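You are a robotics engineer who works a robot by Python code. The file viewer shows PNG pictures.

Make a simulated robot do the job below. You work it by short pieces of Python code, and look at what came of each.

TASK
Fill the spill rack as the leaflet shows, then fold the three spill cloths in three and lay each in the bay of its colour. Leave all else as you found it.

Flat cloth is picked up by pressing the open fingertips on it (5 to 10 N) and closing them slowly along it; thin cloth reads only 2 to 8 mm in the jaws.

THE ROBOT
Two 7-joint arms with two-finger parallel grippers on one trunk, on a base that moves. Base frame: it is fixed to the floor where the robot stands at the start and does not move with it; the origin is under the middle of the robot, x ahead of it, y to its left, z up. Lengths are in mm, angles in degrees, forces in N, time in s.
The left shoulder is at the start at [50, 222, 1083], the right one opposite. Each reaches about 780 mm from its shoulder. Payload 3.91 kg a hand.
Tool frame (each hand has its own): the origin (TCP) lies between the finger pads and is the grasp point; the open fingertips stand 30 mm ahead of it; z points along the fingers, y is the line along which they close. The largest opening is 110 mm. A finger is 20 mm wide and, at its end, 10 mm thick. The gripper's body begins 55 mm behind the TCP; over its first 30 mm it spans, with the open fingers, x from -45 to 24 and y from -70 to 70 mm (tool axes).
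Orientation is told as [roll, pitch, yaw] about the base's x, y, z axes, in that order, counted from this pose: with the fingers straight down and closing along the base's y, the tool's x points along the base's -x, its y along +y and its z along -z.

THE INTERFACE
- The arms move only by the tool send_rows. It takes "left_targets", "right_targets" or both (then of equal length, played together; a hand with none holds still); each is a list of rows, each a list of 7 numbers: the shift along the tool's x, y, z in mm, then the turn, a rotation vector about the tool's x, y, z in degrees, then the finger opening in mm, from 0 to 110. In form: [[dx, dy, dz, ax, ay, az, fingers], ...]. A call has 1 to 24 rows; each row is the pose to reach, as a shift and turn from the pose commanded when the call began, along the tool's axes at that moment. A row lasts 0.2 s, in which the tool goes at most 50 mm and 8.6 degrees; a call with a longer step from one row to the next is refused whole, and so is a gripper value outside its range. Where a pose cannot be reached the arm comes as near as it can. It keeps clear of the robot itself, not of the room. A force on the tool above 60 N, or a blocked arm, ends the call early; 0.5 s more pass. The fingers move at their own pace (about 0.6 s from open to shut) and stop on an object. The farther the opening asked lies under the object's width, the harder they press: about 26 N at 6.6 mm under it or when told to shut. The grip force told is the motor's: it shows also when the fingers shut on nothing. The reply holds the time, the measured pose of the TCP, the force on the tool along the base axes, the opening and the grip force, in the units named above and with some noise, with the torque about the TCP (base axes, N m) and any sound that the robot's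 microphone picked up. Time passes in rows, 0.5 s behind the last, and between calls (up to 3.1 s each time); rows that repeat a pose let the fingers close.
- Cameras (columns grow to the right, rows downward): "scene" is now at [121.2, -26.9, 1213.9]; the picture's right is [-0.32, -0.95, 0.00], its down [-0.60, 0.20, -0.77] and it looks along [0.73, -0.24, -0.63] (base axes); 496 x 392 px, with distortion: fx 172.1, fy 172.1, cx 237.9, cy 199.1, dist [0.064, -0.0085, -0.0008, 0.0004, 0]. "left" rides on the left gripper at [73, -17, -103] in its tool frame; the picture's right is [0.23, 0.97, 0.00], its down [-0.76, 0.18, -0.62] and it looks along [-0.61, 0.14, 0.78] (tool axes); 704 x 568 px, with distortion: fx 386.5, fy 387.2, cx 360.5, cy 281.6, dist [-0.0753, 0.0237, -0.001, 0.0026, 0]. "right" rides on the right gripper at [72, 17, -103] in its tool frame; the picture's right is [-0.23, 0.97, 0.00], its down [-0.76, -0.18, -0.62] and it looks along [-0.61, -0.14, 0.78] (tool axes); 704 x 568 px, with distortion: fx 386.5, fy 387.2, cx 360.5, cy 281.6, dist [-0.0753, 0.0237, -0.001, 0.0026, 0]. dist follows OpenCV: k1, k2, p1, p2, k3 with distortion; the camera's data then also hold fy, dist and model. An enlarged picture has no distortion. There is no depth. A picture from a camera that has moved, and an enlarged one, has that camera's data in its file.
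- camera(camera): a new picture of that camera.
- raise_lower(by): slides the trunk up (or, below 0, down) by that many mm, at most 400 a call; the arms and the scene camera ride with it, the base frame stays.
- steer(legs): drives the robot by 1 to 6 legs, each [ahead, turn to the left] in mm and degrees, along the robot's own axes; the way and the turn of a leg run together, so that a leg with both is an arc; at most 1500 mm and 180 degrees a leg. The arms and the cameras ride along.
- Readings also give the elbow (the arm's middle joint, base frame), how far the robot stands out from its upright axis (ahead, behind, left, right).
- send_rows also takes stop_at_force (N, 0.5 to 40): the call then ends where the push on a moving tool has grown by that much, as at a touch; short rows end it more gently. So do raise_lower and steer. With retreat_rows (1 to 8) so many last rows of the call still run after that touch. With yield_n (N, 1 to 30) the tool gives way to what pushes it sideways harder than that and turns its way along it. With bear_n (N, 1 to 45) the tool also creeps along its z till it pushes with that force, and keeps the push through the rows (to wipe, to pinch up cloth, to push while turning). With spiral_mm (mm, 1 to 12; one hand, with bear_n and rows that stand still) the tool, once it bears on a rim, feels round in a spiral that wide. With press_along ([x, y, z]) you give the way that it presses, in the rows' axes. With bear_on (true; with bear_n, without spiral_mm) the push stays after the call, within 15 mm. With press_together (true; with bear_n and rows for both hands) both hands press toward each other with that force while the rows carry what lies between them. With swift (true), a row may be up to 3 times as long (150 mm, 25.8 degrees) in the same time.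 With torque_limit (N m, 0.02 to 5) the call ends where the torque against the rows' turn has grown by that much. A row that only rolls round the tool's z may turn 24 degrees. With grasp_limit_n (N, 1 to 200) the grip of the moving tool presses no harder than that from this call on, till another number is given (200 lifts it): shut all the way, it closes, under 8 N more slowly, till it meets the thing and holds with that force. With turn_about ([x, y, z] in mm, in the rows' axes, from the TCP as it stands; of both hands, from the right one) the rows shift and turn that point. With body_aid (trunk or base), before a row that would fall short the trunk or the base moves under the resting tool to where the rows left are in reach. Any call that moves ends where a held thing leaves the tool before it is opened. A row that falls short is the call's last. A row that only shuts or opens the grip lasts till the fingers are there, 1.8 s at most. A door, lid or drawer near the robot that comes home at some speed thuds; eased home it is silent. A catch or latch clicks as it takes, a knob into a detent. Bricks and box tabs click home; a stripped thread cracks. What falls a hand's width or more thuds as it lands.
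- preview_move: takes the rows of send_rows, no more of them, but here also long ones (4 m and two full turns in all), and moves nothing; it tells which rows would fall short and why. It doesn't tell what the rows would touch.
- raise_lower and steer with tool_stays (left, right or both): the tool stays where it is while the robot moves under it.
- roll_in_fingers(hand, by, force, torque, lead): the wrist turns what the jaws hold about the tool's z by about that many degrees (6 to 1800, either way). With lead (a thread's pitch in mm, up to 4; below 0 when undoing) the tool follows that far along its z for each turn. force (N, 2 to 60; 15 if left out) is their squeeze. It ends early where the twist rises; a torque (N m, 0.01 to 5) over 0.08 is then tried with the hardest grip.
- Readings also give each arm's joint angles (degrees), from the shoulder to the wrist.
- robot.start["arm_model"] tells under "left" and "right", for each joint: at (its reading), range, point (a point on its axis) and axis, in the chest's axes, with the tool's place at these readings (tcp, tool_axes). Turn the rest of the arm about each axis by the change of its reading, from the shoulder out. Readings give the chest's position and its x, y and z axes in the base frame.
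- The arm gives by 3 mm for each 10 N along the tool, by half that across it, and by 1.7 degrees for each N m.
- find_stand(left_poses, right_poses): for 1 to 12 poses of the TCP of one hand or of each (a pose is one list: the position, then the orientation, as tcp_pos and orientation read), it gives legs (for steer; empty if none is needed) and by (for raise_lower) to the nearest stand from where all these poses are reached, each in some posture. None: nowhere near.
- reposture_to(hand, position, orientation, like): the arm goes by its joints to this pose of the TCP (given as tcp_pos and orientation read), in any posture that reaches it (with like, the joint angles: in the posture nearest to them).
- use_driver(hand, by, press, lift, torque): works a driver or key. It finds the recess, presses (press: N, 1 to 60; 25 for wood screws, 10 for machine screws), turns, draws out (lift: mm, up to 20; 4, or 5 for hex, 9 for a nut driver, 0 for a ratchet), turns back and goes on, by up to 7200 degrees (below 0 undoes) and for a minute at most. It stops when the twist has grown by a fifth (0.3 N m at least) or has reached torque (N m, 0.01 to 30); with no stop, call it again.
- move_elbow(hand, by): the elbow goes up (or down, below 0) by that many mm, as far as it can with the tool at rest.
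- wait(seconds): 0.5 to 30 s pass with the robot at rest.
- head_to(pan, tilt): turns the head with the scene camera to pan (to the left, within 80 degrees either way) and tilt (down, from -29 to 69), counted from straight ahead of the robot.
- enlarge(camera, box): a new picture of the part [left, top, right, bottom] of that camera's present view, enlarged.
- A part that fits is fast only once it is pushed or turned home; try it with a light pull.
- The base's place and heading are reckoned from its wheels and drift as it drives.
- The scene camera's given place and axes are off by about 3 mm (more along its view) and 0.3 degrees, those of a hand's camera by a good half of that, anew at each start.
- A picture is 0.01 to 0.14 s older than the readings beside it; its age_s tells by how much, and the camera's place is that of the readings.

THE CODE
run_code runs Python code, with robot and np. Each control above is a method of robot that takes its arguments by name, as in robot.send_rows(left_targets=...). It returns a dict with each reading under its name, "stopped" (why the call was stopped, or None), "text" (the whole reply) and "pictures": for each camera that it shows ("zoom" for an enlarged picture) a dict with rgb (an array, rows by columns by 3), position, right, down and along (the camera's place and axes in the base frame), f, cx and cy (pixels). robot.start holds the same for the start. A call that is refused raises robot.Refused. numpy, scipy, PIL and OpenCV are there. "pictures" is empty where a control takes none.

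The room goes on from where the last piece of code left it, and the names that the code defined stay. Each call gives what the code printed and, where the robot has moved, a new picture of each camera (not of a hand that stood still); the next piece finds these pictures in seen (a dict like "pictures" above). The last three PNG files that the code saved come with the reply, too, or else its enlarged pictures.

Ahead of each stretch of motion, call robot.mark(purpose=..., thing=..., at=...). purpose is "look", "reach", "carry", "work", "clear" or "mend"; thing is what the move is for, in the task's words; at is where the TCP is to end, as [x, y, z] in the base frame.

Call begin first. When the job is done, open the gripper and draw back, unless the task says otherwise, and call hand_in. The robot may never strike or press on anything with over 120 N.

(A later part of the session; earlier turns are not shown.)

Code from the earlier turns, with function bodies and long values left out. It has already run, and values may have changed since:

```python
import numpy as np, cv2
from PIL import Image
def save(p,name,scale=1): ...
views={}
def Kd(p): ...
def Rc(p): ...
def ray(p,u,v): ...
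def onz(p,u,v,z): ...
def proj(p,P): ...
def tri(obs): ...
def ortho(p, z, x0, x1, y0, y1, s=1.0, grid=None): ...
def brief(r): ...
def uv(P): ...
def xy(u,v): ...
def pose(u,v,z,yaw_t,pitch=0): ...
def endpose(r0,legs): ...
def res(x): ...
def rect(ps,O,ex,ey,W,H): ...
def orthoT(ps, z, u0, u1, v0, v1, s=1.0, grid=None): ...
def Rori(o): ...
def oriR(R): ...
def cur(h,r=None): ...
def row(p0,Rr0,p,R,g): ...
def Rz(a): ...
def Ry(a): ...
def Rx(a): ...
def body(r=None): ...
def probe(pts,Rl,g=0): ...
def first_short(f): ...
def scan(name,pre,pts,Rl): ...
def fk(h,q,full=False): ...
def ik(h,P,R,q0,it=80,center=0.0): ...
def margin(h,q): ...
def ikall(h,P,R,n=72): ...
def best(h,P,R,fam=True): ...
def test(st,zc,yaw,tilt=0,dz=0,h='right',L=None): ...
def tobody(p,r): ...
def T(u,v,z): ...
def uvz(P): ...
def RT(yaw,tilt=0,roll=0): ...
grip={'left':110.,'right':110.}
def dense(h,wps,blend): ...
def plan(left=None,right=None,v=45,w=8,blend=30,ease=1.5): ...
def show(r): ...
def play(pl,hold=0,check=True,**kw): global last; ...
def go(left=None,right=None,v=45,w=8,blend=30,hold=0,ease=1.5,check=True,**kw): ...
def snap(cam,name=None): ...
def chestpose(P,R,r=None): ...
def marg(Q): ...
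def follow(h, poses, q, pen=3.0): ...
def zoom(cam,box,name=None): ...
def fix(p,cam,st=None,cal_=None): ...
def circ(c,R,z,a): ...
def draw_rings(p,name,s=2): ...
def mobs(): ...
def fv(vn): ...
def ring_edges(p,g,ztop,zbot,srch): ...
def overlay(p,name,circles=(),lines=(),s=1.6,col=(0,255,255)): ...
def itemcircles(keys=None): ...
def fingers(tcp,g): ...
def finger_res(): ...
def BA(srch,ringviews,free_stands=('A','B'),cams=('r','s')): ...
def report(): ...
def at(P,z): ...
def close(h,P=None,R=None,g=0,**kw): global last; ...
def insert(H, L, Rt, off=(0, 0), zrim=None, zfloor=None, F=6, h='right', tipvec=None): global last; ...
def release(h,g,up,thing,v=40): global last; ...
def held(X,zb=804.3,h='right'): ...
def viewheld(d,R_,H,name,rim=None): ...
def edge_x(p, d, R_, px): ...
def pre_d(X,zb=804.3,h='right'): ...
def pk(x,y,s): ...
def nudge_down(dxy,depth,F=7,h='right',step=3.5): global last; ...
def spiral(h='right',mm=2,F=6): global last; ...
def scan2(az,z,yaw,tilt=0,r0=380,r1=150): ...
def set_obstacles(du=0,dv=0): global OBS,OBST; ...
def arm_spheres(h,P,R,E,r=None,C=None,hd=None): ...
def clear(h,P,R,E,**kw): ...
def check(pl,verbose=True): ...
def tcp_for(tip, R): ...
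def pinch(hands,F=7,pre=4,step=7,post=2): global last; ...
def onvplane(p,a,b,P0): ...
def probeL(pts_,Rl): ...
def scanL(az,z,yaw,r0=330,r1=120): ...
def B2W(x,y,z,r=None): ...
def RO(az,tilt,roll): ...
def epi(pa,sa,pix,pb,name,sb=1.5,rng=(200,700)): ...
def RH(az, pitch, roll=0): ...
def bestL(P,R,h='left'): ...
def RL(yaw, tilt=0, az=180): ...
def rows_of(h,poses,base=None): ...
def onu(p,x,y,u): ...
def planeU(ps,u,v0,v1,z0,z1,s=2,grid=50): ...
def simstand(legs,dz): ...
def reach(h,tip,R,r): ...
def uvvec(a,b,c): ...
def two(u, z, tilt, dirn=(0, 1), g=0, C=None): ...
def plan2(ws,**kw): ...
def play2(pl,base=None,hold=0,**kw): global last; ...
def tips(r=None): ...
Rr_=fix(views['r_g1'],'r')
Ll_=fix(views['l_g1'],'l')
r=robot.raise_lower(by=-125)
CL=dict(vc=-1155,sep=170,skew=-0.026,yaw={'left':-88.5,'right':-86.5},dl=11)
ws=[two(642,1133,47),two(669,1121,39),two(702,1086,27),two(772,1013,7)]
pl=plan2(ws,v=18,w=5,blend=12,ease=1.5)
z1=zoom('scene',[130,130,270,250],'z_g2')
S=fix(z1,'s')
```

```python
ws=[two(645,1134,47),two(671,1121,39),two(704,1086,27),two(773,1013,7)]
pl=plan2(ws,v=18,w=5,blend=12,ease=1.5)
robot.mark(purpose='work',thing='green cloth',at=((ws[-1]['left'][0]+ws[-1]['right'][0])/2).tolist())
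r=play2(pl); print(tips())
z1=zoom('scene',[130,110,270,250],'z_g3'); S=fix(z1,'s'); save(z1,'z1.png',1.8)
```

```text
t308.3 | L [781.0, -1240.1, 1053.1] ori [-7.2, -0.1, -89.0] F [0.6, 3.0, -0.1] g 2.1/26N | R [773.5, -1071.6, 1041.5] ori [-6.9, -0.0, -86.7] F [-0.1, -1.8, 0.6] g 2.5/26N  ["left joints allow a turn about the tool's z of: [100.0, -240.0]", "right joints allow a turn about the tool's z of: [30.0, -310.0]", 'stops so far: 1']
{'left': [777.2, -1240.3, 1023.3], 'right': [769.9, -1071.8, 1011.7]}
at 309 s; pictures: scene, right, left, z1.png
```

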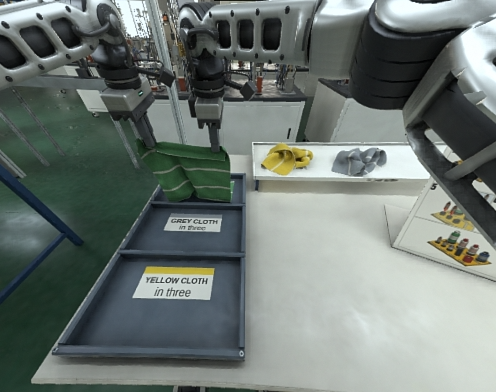

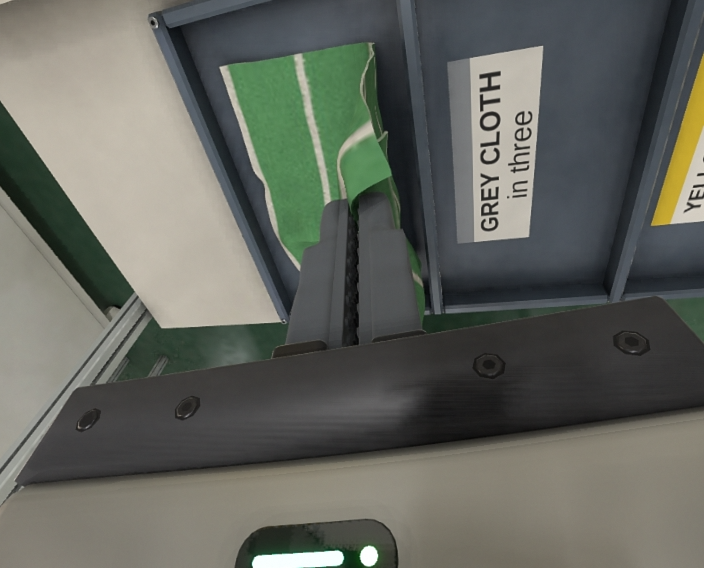

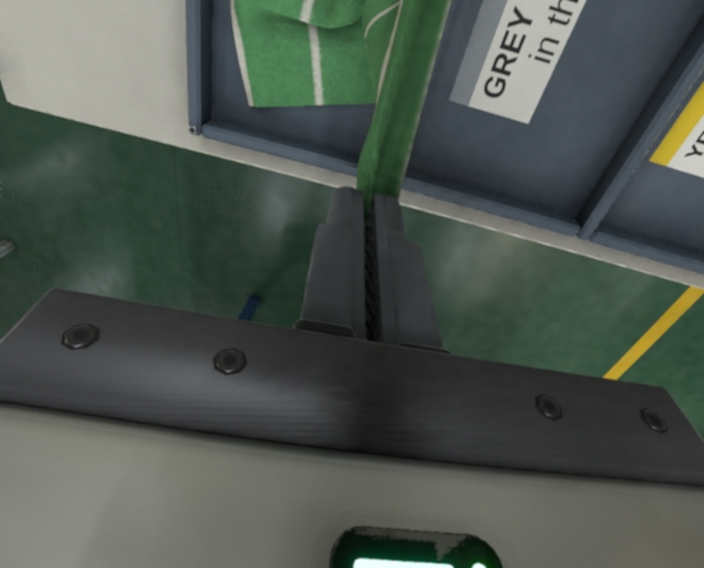

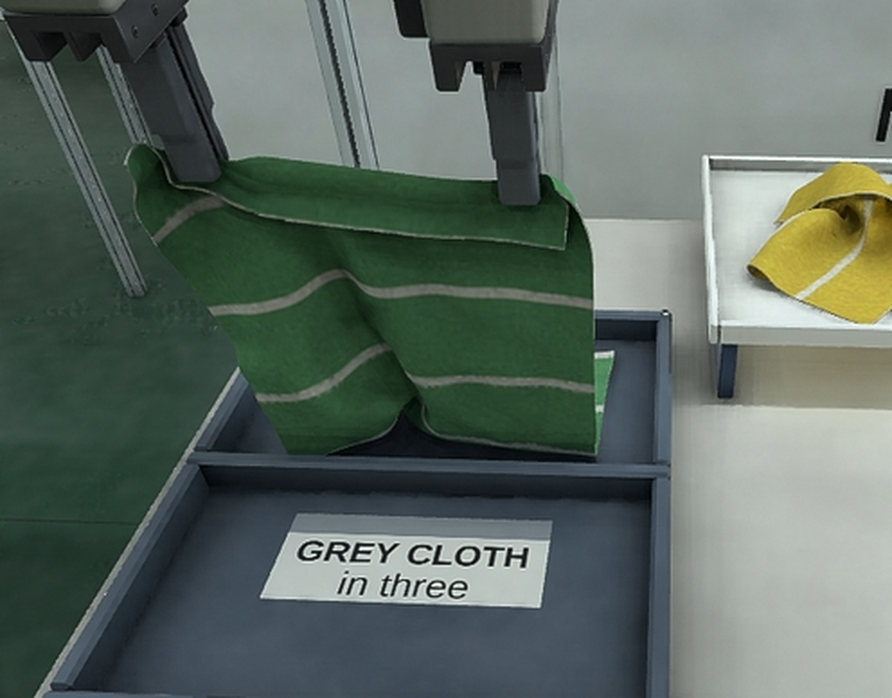

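```python
views['r_g3']=seen['right']; views['l_g3']=seen['left']
a=orthoT([fix(seen['right'],'r')],806,590,830,-1320,-970,s=2.4,grid=50); b=orthoT([fix(seen['left'],'l')],806,590,830,-1320,-970,s=2.4,grid=50)
Image.fromarray(np.vstack([a,b])).save('o1.png')
zl=zoom('left',[170,0,470,240],'zl_g3'); save(zl,'zl.png')
zr=zoom('right',[170,0,520,340],'zr_g3'); save(zr,'zr.png')
```

```text
at 309 s; pictures: o1.png, zl.png, zr.png
```

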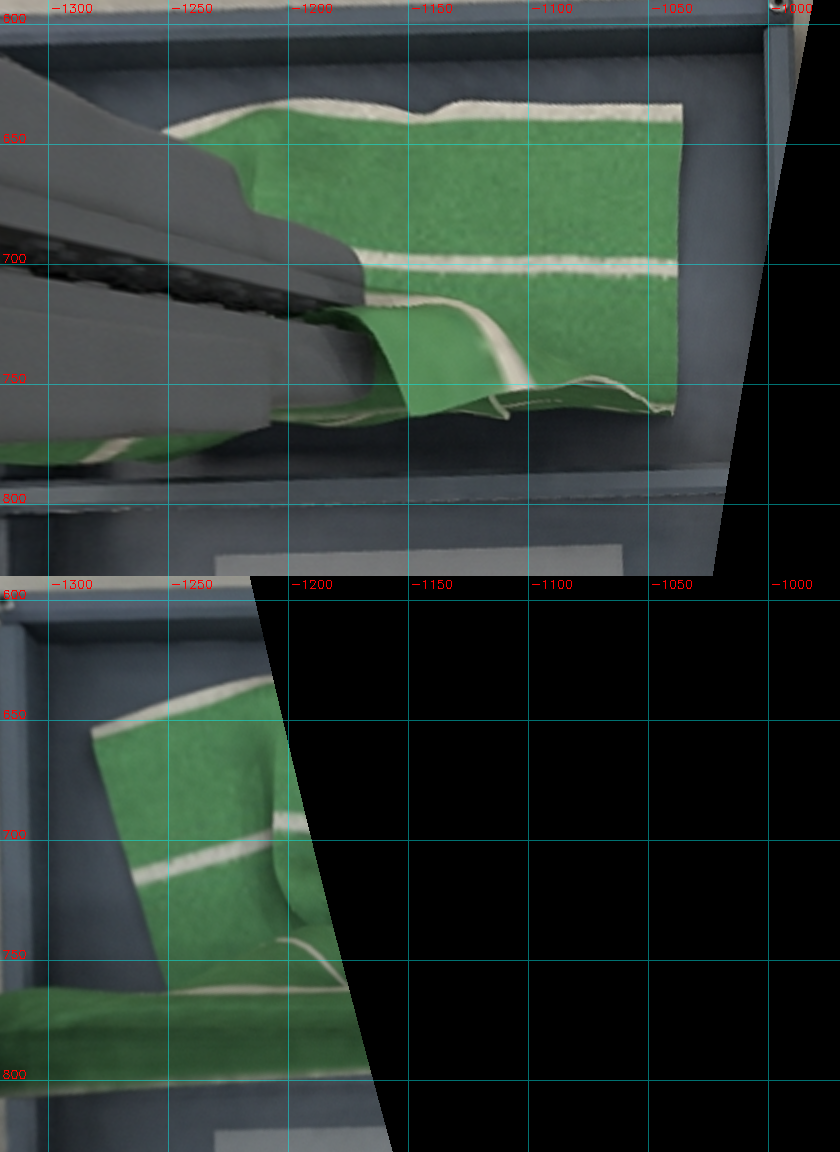

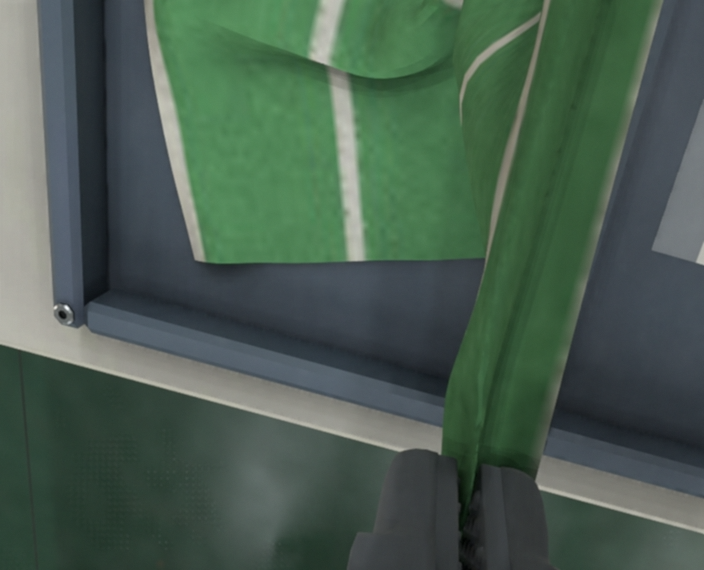

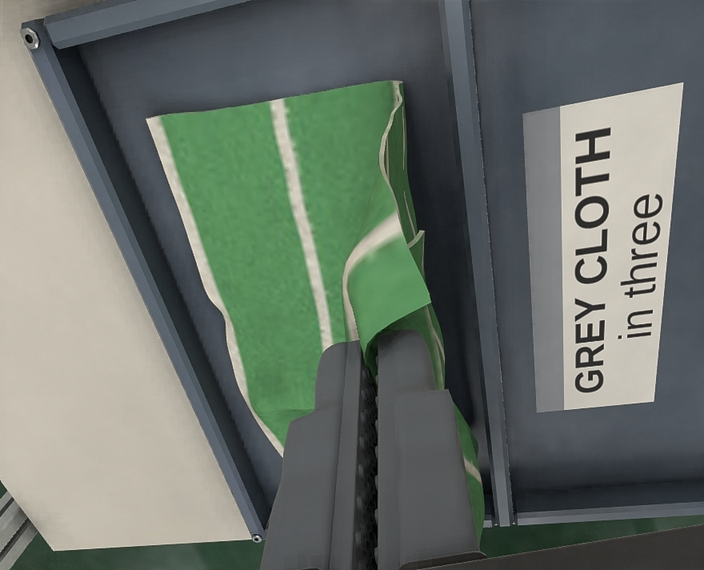

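```python
C1=dict(CL,sep=168,yaw={'left':-78,'right':-86.5}); C2=dict(CL,sep=167,vc=-1152,yaw={'left':-68,'right':-86.5})
ws=[two(860,915,3,dirn=(1,1),C=C1),two(893,840,0,dirn=(1,0.2),C=C2),two(893,810,0,dirn=(1,0),C=C2)]
pl=plan2(ws,v=24,w=5,blend=20,ease=2); check(pl)
robot.mark(purpose='mend',thing='green cloth',at=ws[-1]['left'][0].tolist())
r=play2(pl); print(tips())
z1=zoom('scene',[110,170,260,280],'z_g4'); S=fix(z1,'s'); save(z1,'z1.png',1.8)
```

```text
left rows 13 clear (50, 'bays', 'body') row 13 margin 18 end q [80.0, 40.0, -90.0, 95.0, -98.0, 84.0, -24.0] elbow [ 1126.1 -1420.   1060.8]
right rows 13 clear (54, 'bays', 'body') row 13 margin 3 end q [104.0, 4.0, -124.0, 84.0, -70.0, 60.0, 168.0] elbow [ 945.9 -819.9 1166. ]
t311.9 | L [905.2, -1234.4, 839.3] ori [0.0, 0.3, -67.7] F [-0.1, 1.9, 1.9] g 2.1/26N | R [893.0, -1069.0, 839.0] ori [0.1, 0.0, -86.6] F [-0.6, -2.4, -0.2] g 2.5/26N  ["left joints allow a turn about the tool's z of: [140.0, -190.0]", "right joints allow a turn about the tool's z of: [20.0, -340.0]", 'stops so far: 1']
{'left': [905.1, -1234.3, 809.3], 'right': [893.0, -1069.0, 809.0]}
at 312 s; pictures: scene, right, left, z1.png
```

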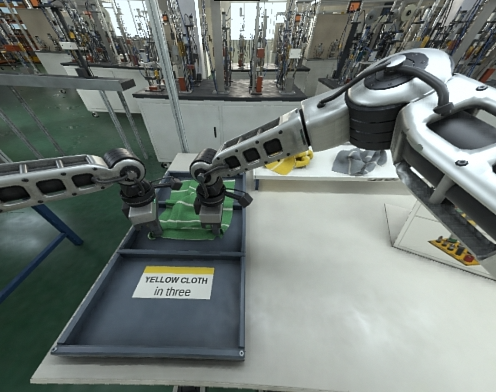

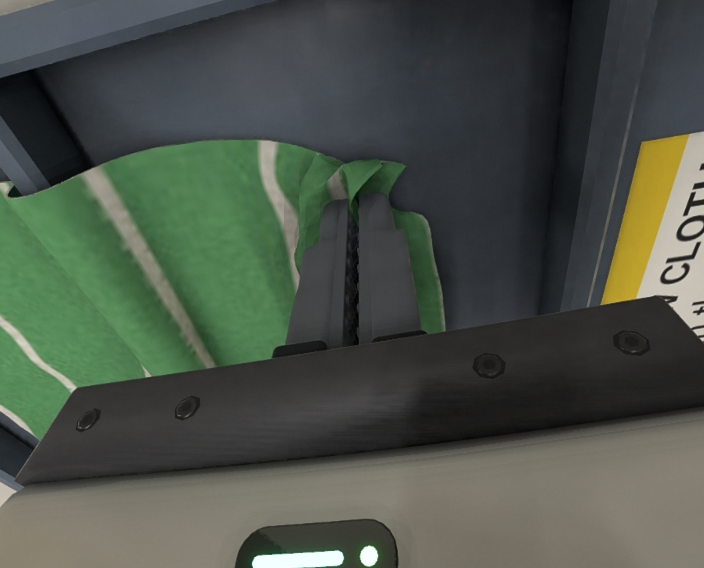

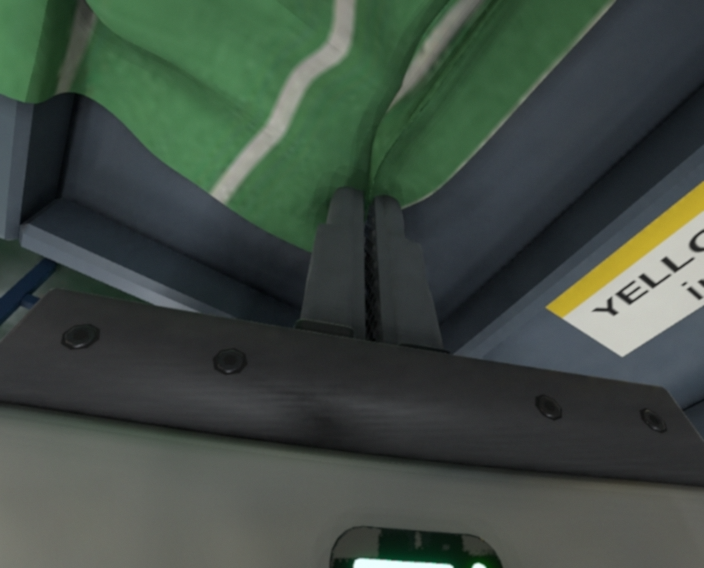

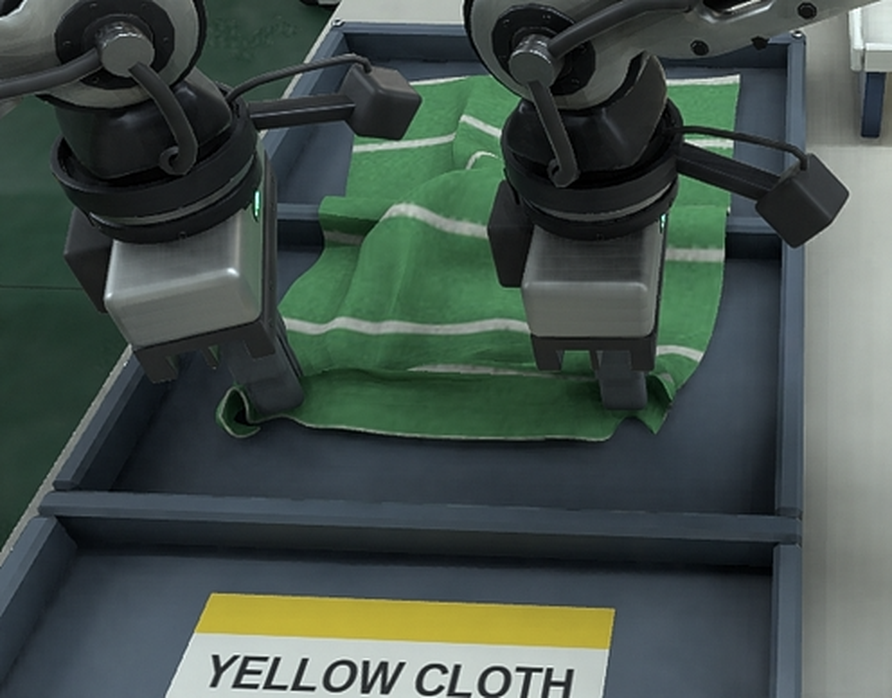

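```python
P0,R0_=cur('left')
tg=T(908,-1243,872); Rn=RL(-88.5,0)
robot.mark(purpose='mend',thing='green cloth',at=tg.tolist())
pre=[(P0+[0,0,0.5],R0_,14),(P0+[0,0,1],R0_,28),(P0+[0,0,2],R0_,40)]
grip['left']=40
pl=plan(left=[(P0+[0,0,22],RL(-73,0),40),(tg,Rn,40)],v=15,w=6,blend=10,ease=1)
pl={'left':pre+pl['left']}
r=play(pl); print(tips())
z1=zoom('scene',[120,195,230,265],'z_g5'); S=fix(z1,'s'); save(z1,'z1.png',1.8)
```

```text
t315.0 | L [908.1, -1244.3, 873.3] ori [0.4, -0.4, -88.5] F [0.6, -0.2, 1.1] g 40.1/0N | R [892.7, -1068.5, 839.2] ori [0.1, 0.1, -86.6] F [-0.3, 0.2, 0.1] g 2.5/26N  ["left joints allow a turn about the tool's z of: [120.0, -210.0]", 'stops so far: 1']
{'left': [908.3, -1244.5, 843.3], 'right': [892.7, -1068.5, 809.2]}
at 315 s; pictures: scene, left, z1.png
```

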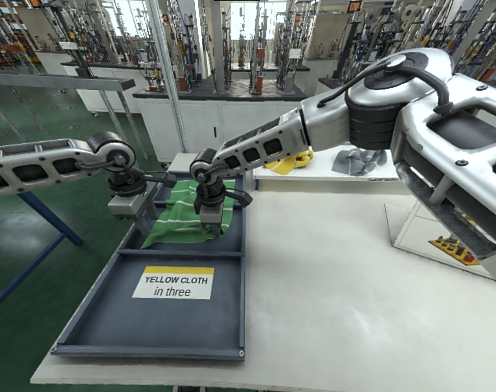

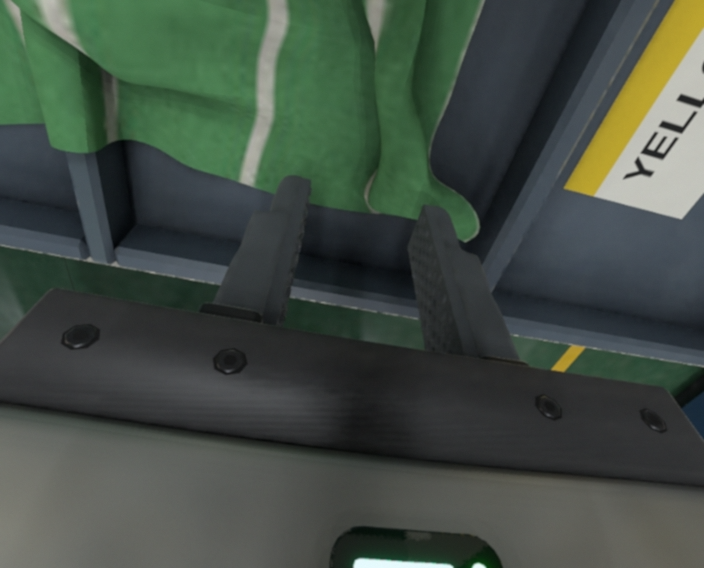

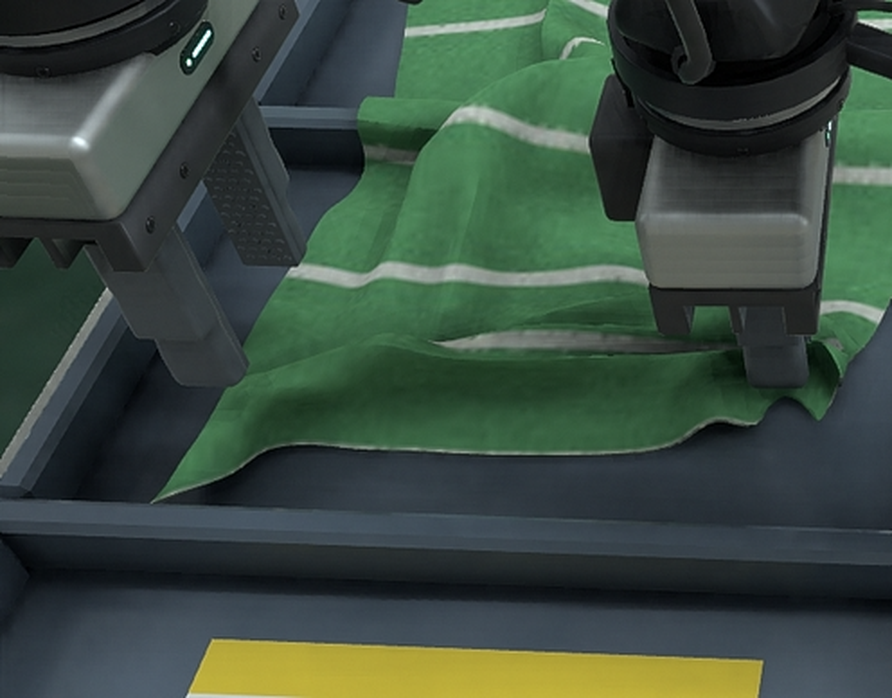

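```python
views['l_g5']=seen['left']
zl=zoom('left',[230,40,510,270],'zl_g5'); save(zl,'zl.png',1.3)
a=orthoT([S],806,820,990,-1300,-1130,s=4,grid=20); b=orthoT([fix(seen['left'],'l')],806,820,990,-1300,-1130,s=4,grid=20)
Image.fromarray(np.hstack([a,b])).save('o1.png')
Lz=fix(seen['left'],'l')
for nm,obs in [('corner',[(S,*pk(152,501,1.8)),(Lz,466,242)]),('st2 L',[(S,*pk(287,271,1.8)),(Lz,246,184)]),('hem bump',[(S,*pk(280,446,1.8)),(Lz,431,160)])]:
    X,e=tri(obs); print(nm,uvz(X),e)
```

```text
corner [  965.3 -1259.4   815.2] [0.4, 0.4]
st2 L [  854.7 -1265.3   799. ] [0.7, 0.7]
hem bump [  936.7 -1229.8   806.3] [1.7, 1.7]
at 315 s; pictures: zl.png, o1.png
```

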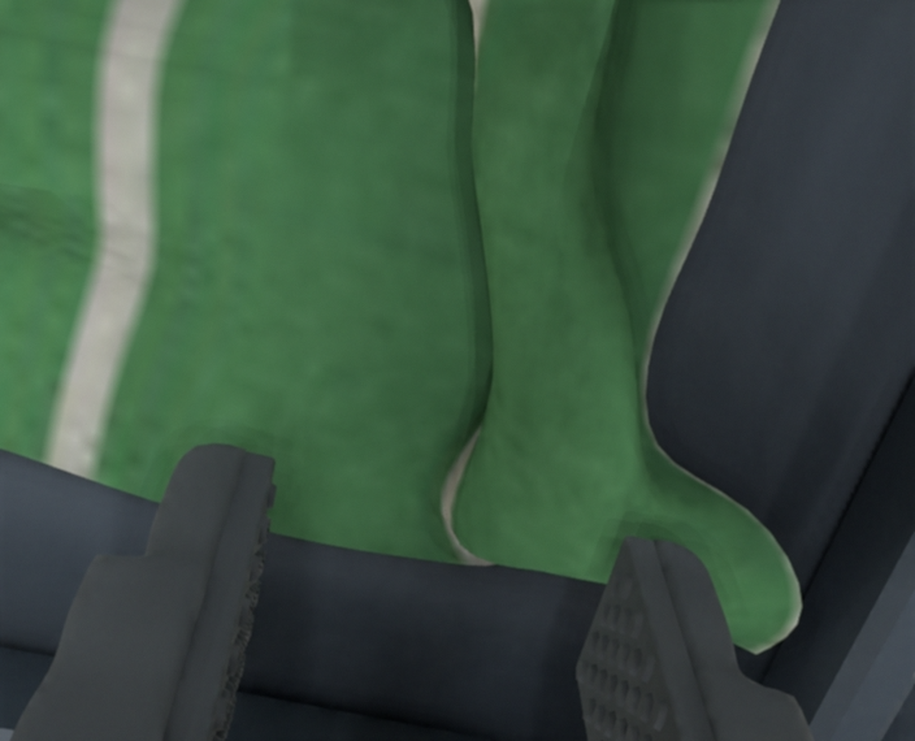

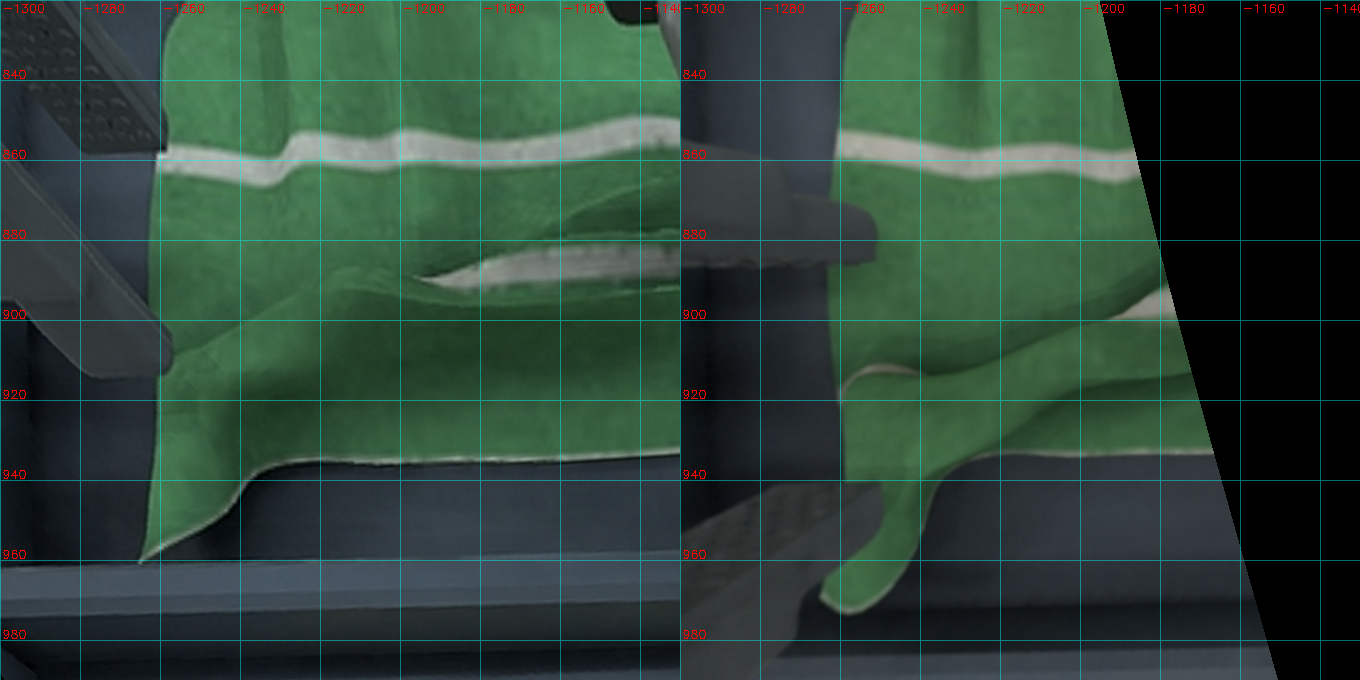

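```python
Rn=RL(-90,0); tg=tcp_for(T(923,-1245,810),Rn)
robot.mark(purpose='mend',thing='green cloth',at=tg.tolist())
r=go(left=[(tg+[0,0,16],Rn,35),(tg,Rn,35)],v=12,w=6,blend=8,ease=1); print(tips())
r=pinch('left',F=6,pre=2,step=7,post=3); print(tips())
z1=zoom('scene',[120,195,230,265],'z_g6'); S=fix(z1,'s'); save(z1,'z1.png',1.8)
```

```text
t316.1 | L [922.8, -1244.5, 839.2] ori [-0.1, 0.0, -90.0] F [-0.7, -0.3, -0.1] g 35.1/0N | R [892.6, -1068.6, 839.2] ori [0.1, 0.1, -86.6] F [-0.2, -1.0, 1.0] g 2.5/27N  ["left joints allow a turn about the tool's z of: [120.0, -220.0]", 'stops so far: 1']
{'left': [922.8, -1244.5, 809.2], 'right': [892.6, -1068.6, 809.2]}
t324.0 | L [922.2, -1243.9, 836.2] ori [-0.2, 0.1, -90.0] F [1.1, -0.5, 7.4] g 6.3/4N | R [892.9, -1068.6, 839.5] ori [0.1, 0.1, -86.6] F [-1.7, -0.5, 0.7] g 2.5/26N  ["left joints allow a turn about the tool's z of: [120.0, -220.0]", 'stops so far: 1']
{'left': [922.1, -1243.8, 806.2], 'right': [892.9, -1068.5, 809.5]}
at 324 s; pictures: scene, left, z1.png
```

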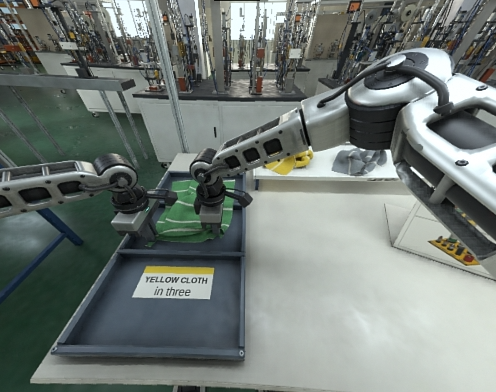

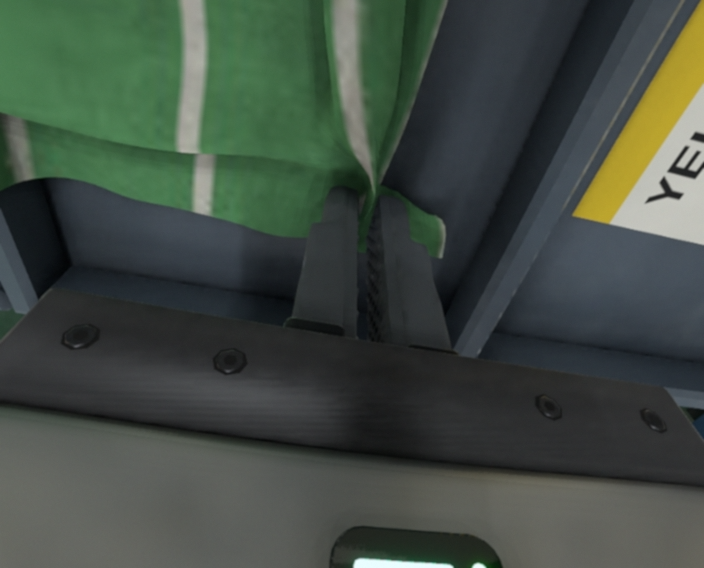

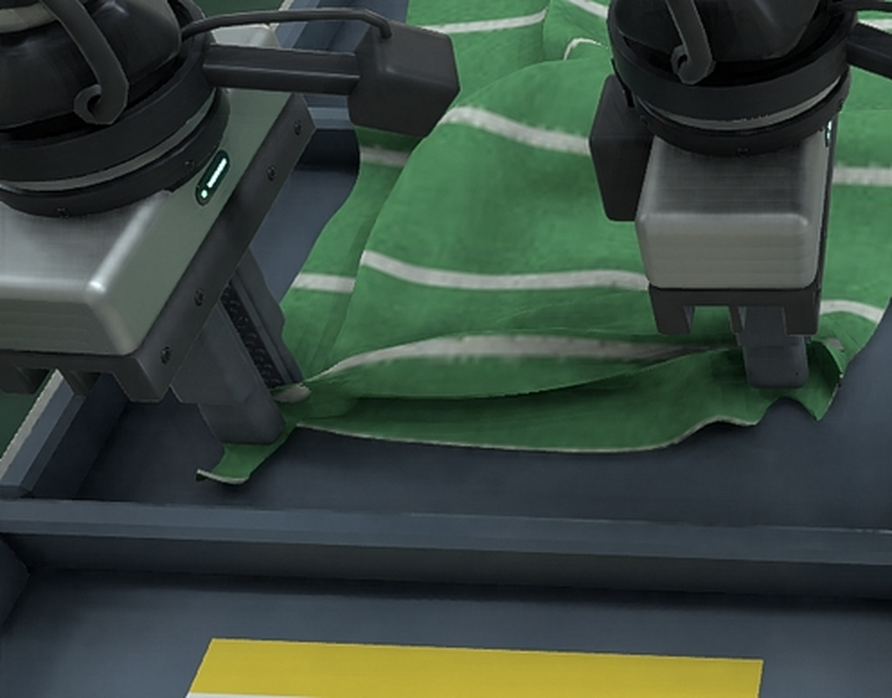

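```python
CL=dict(vc=-1160,sep=181,skew=-0.026,yaw={'left':-88.5,'right':-86.5},dl=-16)
w0={h:(cur(h)[0]+[0,0,12],cur(h)[1],0) for h in ('left','right')}
ws=[w0,two(860,930,8,dirn=(0.3,1),C=dict(CL,sep=178,dl=-5,skew=-0.08)),two(715,1125,32),two(645,1168,47)]
pl=plan2(ws,v=32,w=5,blend=40,ease=2); check(pl)
pl={h:[(cur(h)[0],cur(h)[1],0)]+p for h,p in pl.items()}
robot.mark(purpose='mend',thing='green cloth',at=ws[-1]['left'][0].tolist())
r=play2(pl,hold=1); print(tips())
z1=zoom('scene',[125,50,265,200],'z_g7'); S=fix(z1,'s'); save(z1,'z1.png',1.6)
Image.fromarray(planeU(S,642,-1320,-980,790,1210,s=2.2)).save('p.png')
```

```text
left rows 16 clear (56, 'bays', 'body') row 1 margin 30 end q [111.0, 16.0, -90.0, 46.0, -96.0, 65.0, -68.0] elbow [ 1070.8 -1319.   1206.5]
right rows 16 clear (64, 'bays', 'body') row 1 margin 3 end q [124.0, -5.0, -119.0, 38.0, -82.0, 69.0, 140.0] elbow [ 996.1 -859.3 1256.6]
t328.1 | L [668.8, -1251.9, 1170.8] ori [-46.7, 0.0, -88.4] F [0.2, 0.1, 0.6] g 2.4/26N | R [664.9, -1068.7, 1190.9] ori [-47.1, 1.6, -87.0] F [0.3, -1.6, -0.4] g 2.5/26N  ["left joints allow a turn about the tool's z of: [100.0, -240.0]", "right joints allow a turn about the tool's z of: [30.0, -310.0]", 'stops so far: 1']
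{'left': [647.0, -1252.5, 1150.2], 'right': [642.9, -1069.3, 1170.5]}
at 329 s; pictures: scene, right, left, z1.png, p.png
```

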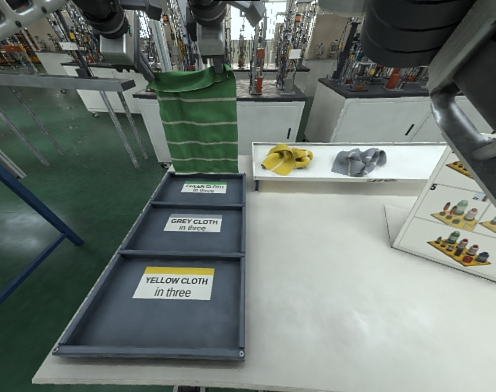

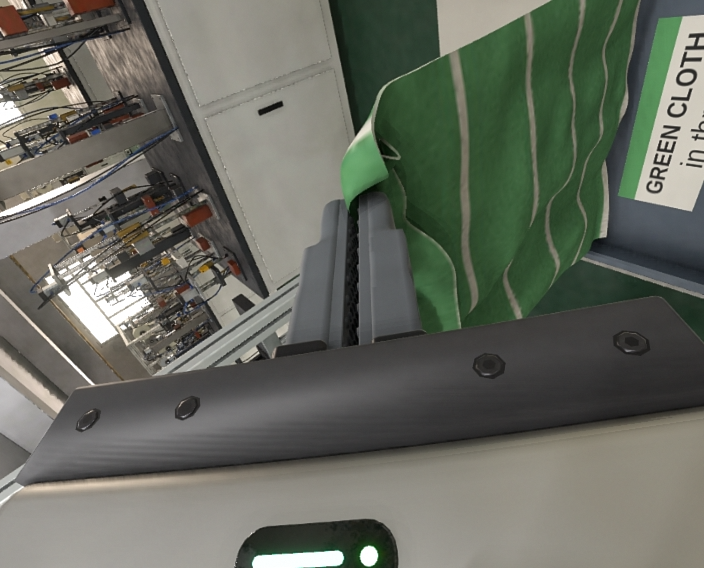

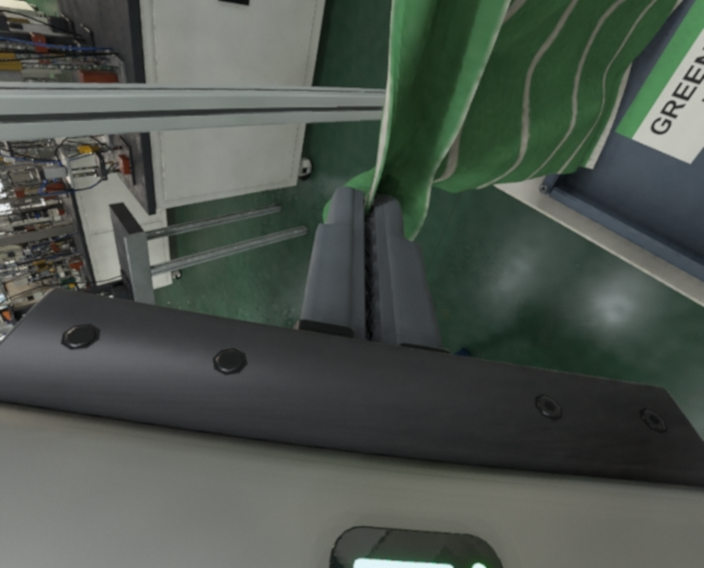

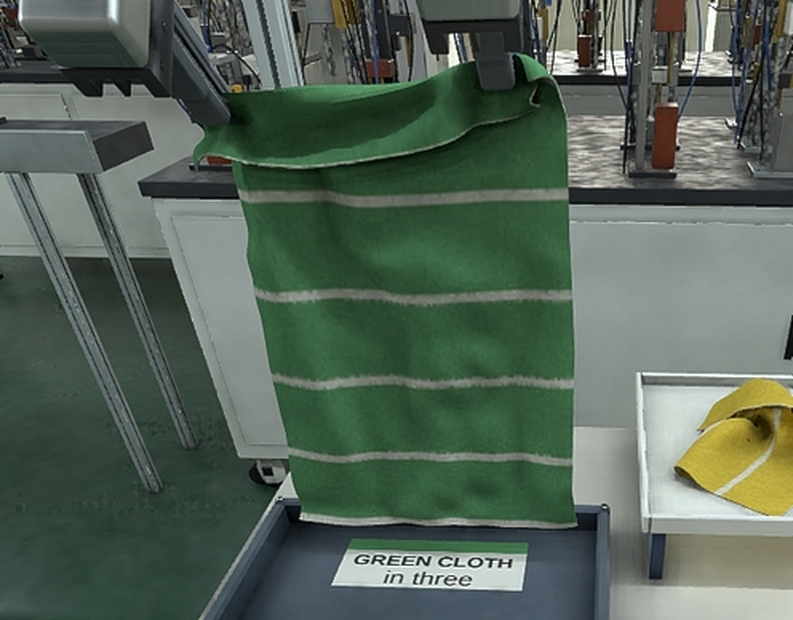

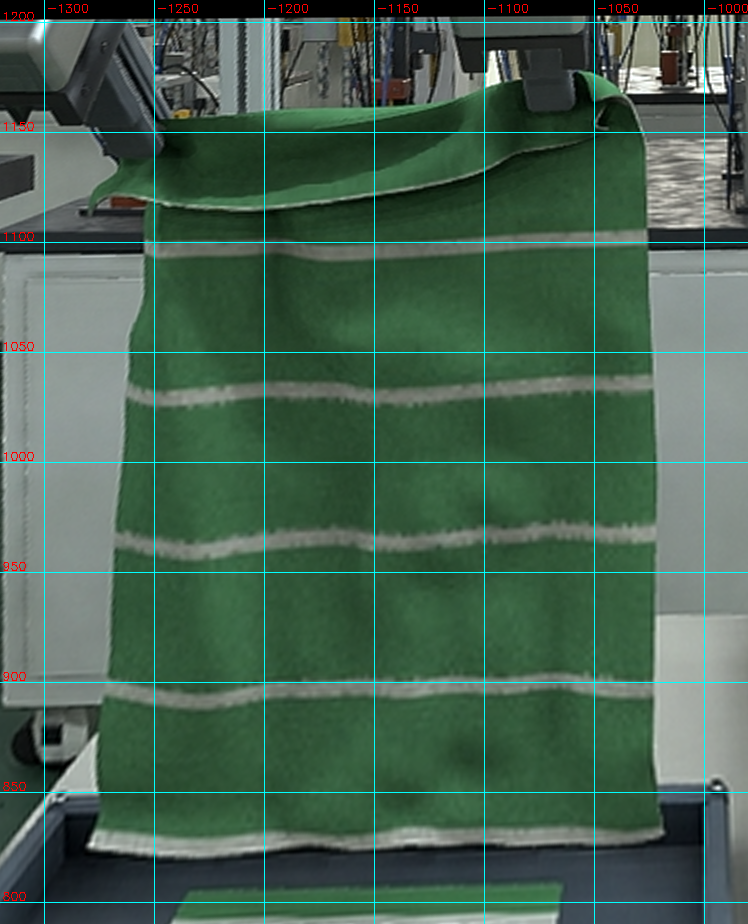

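```python
views['r_g7']=seen['right']; views['l_g7']=seen['left']
Rr_=fix(views['r_g7'],'r'); Ll_=fix(views['l_g7'],'l')
for nm,obs in [('st2 R',[(S,*pk(568,194,1.6)),(Rr_,454,52)]),('st3 R',[(S,*pk(572,294,1.6)),(Rr_,528,14)]),('LL corner r',[(S,*pk(299,519,1.6)),(Rr_,604,237)]),('LL corner l',[(S,*pk(299,519,1.6)),(Ll_,591,167)]),
  ('st3 Lr',[(S,*pk(255,294,1.6)),(Rr_,519,316)]),('st3 Ll',[(S,*pk(255,294,1.6)),(Ll_,481,186)]),('st4 Lr',[(S,*pk(274,380,1.6)),(Rr_,554,280)]),('st4 Ll',[(S,*pk(274,380,1.6)),(Ll_,524,177)]),('st2 Ll',[(S,*pk(238,195,1.6)),(Ll_,440,179)])]:
    X,e=tri(obs); print(nm,uvz(X),e)
zr=zoom('right',[330,0,650,340],'zr_g7'); save(zr,'zr.png',1.3)
zl=zoom('left',[310,0,680,260],'zl_g7'); save(zl,'zl.png',1.3)
r=robot.wait(seconds=0.5) if False else None
```

```text
st2 R [  638.8 -1026.5  1101.6] [0.1, 0.1]
st3 R [  635.  -1024.   1034.7] [0.1, 0.1]
LL corner r [  640.6 -1279.9   823.9] [1.6, 1.6]
LL corner l [  647.6 -1271.3   830.7] [5.6, 5.6]
st3 Lr [  641.3 -1256.   1024.1] [9.5, 9.5]
st3 Ll [  635.1 -1264.8  1028.5] [1.1, 1.1]
st4 Lr [  640.9 -1260.5   957.4] [8.4, 8.4]
st4 Ll [  634.4 -1268.5   959.4] [1.8, 1.8]
st2 Ll [  645.4 -1248.8  1098. ] [4.3, 4.3]
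at 331 s; pictures: zr.png, zl.png
```

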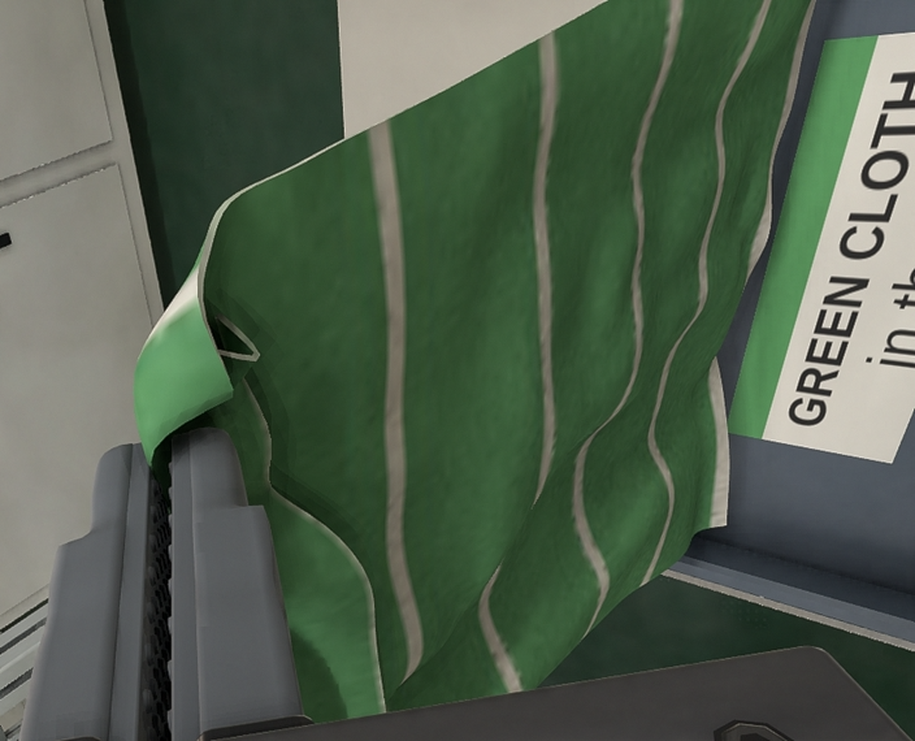

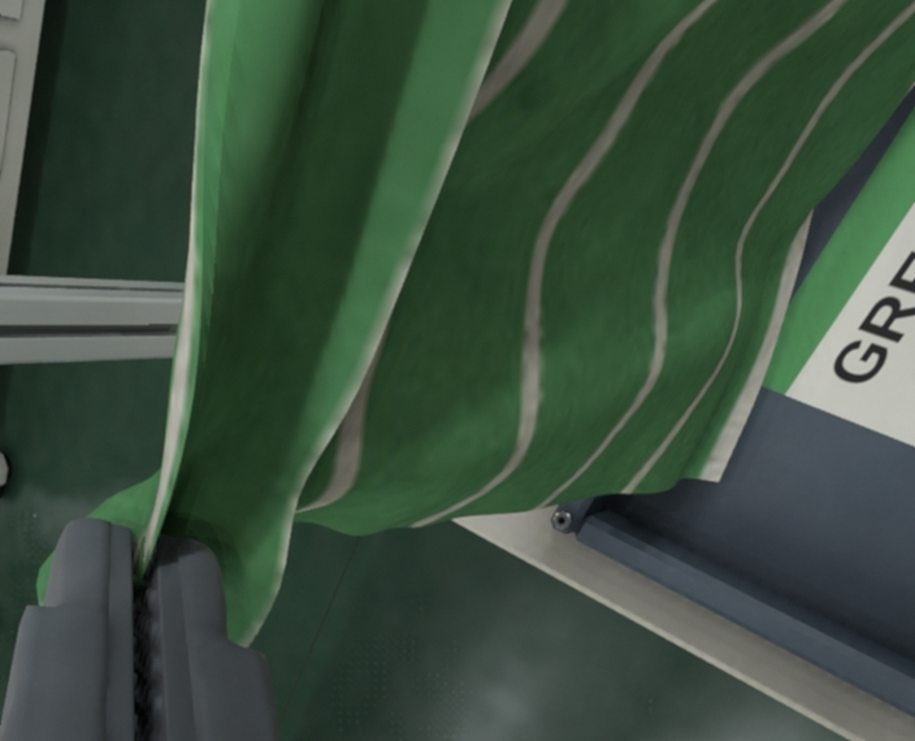

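```python
CL=dict(vc=-1157,sep=184,skew=-0.026,yaw={'left':-88.5,'right':-86.5},dl=-16)
ws=[two(650,1146,45),two(676,1128,38),two(711,1087,26),two(781,1011,7)]
pl=plan2(ws,v=18,w=5,blend=12,ease=1.5)
robot.mark(purpose='work',thing='green cloth',at=((ws[-1]['left'][0]+ws[-1]['right'][0])/2).tolist())
r=play2(pl); print(tips())
z1=zoom('scene',[130,110,270,250],'z_g8'); S=fix(z1,'s'); save(z1,'z1.png',1.8)
a=orthoT([fix(snap('right','r_g8'),'r')],806,590,830,-1320,-970,s=2.4,grid=50); b=orthoT([fix(snap('left','l_g8'),'l')],806,590,830,-1320,-970,s=2.4,grid=50)
Image.fromarray(np.vstack([a,b])).save('o1.png')
```

```text
t334.3 | L [787.8, -1248.9, 1024.3] ori [-7.1, 0.3, -88.6] F [-0.3, 0.2, -0.3] g 2.4/26N | R [783.8, -1064.9, 1039.5] ori [-6.8, 0.4, -86.4] F [0.1, -0.6, -0.2] g 2.5/25N  ["left joints allow a turn about the tool's z of: [100.0, -230.0]", "right joints allow a turn about the tool's z of: [30.0, -320.0]", 'stops so far: 1']
{'left': [784.1, -1248.8, 994.5], 'right': [780.3, -1064.9, 1009.7]}
at 335 s; pictures: scene, right, left, z1.png, o1.png
```

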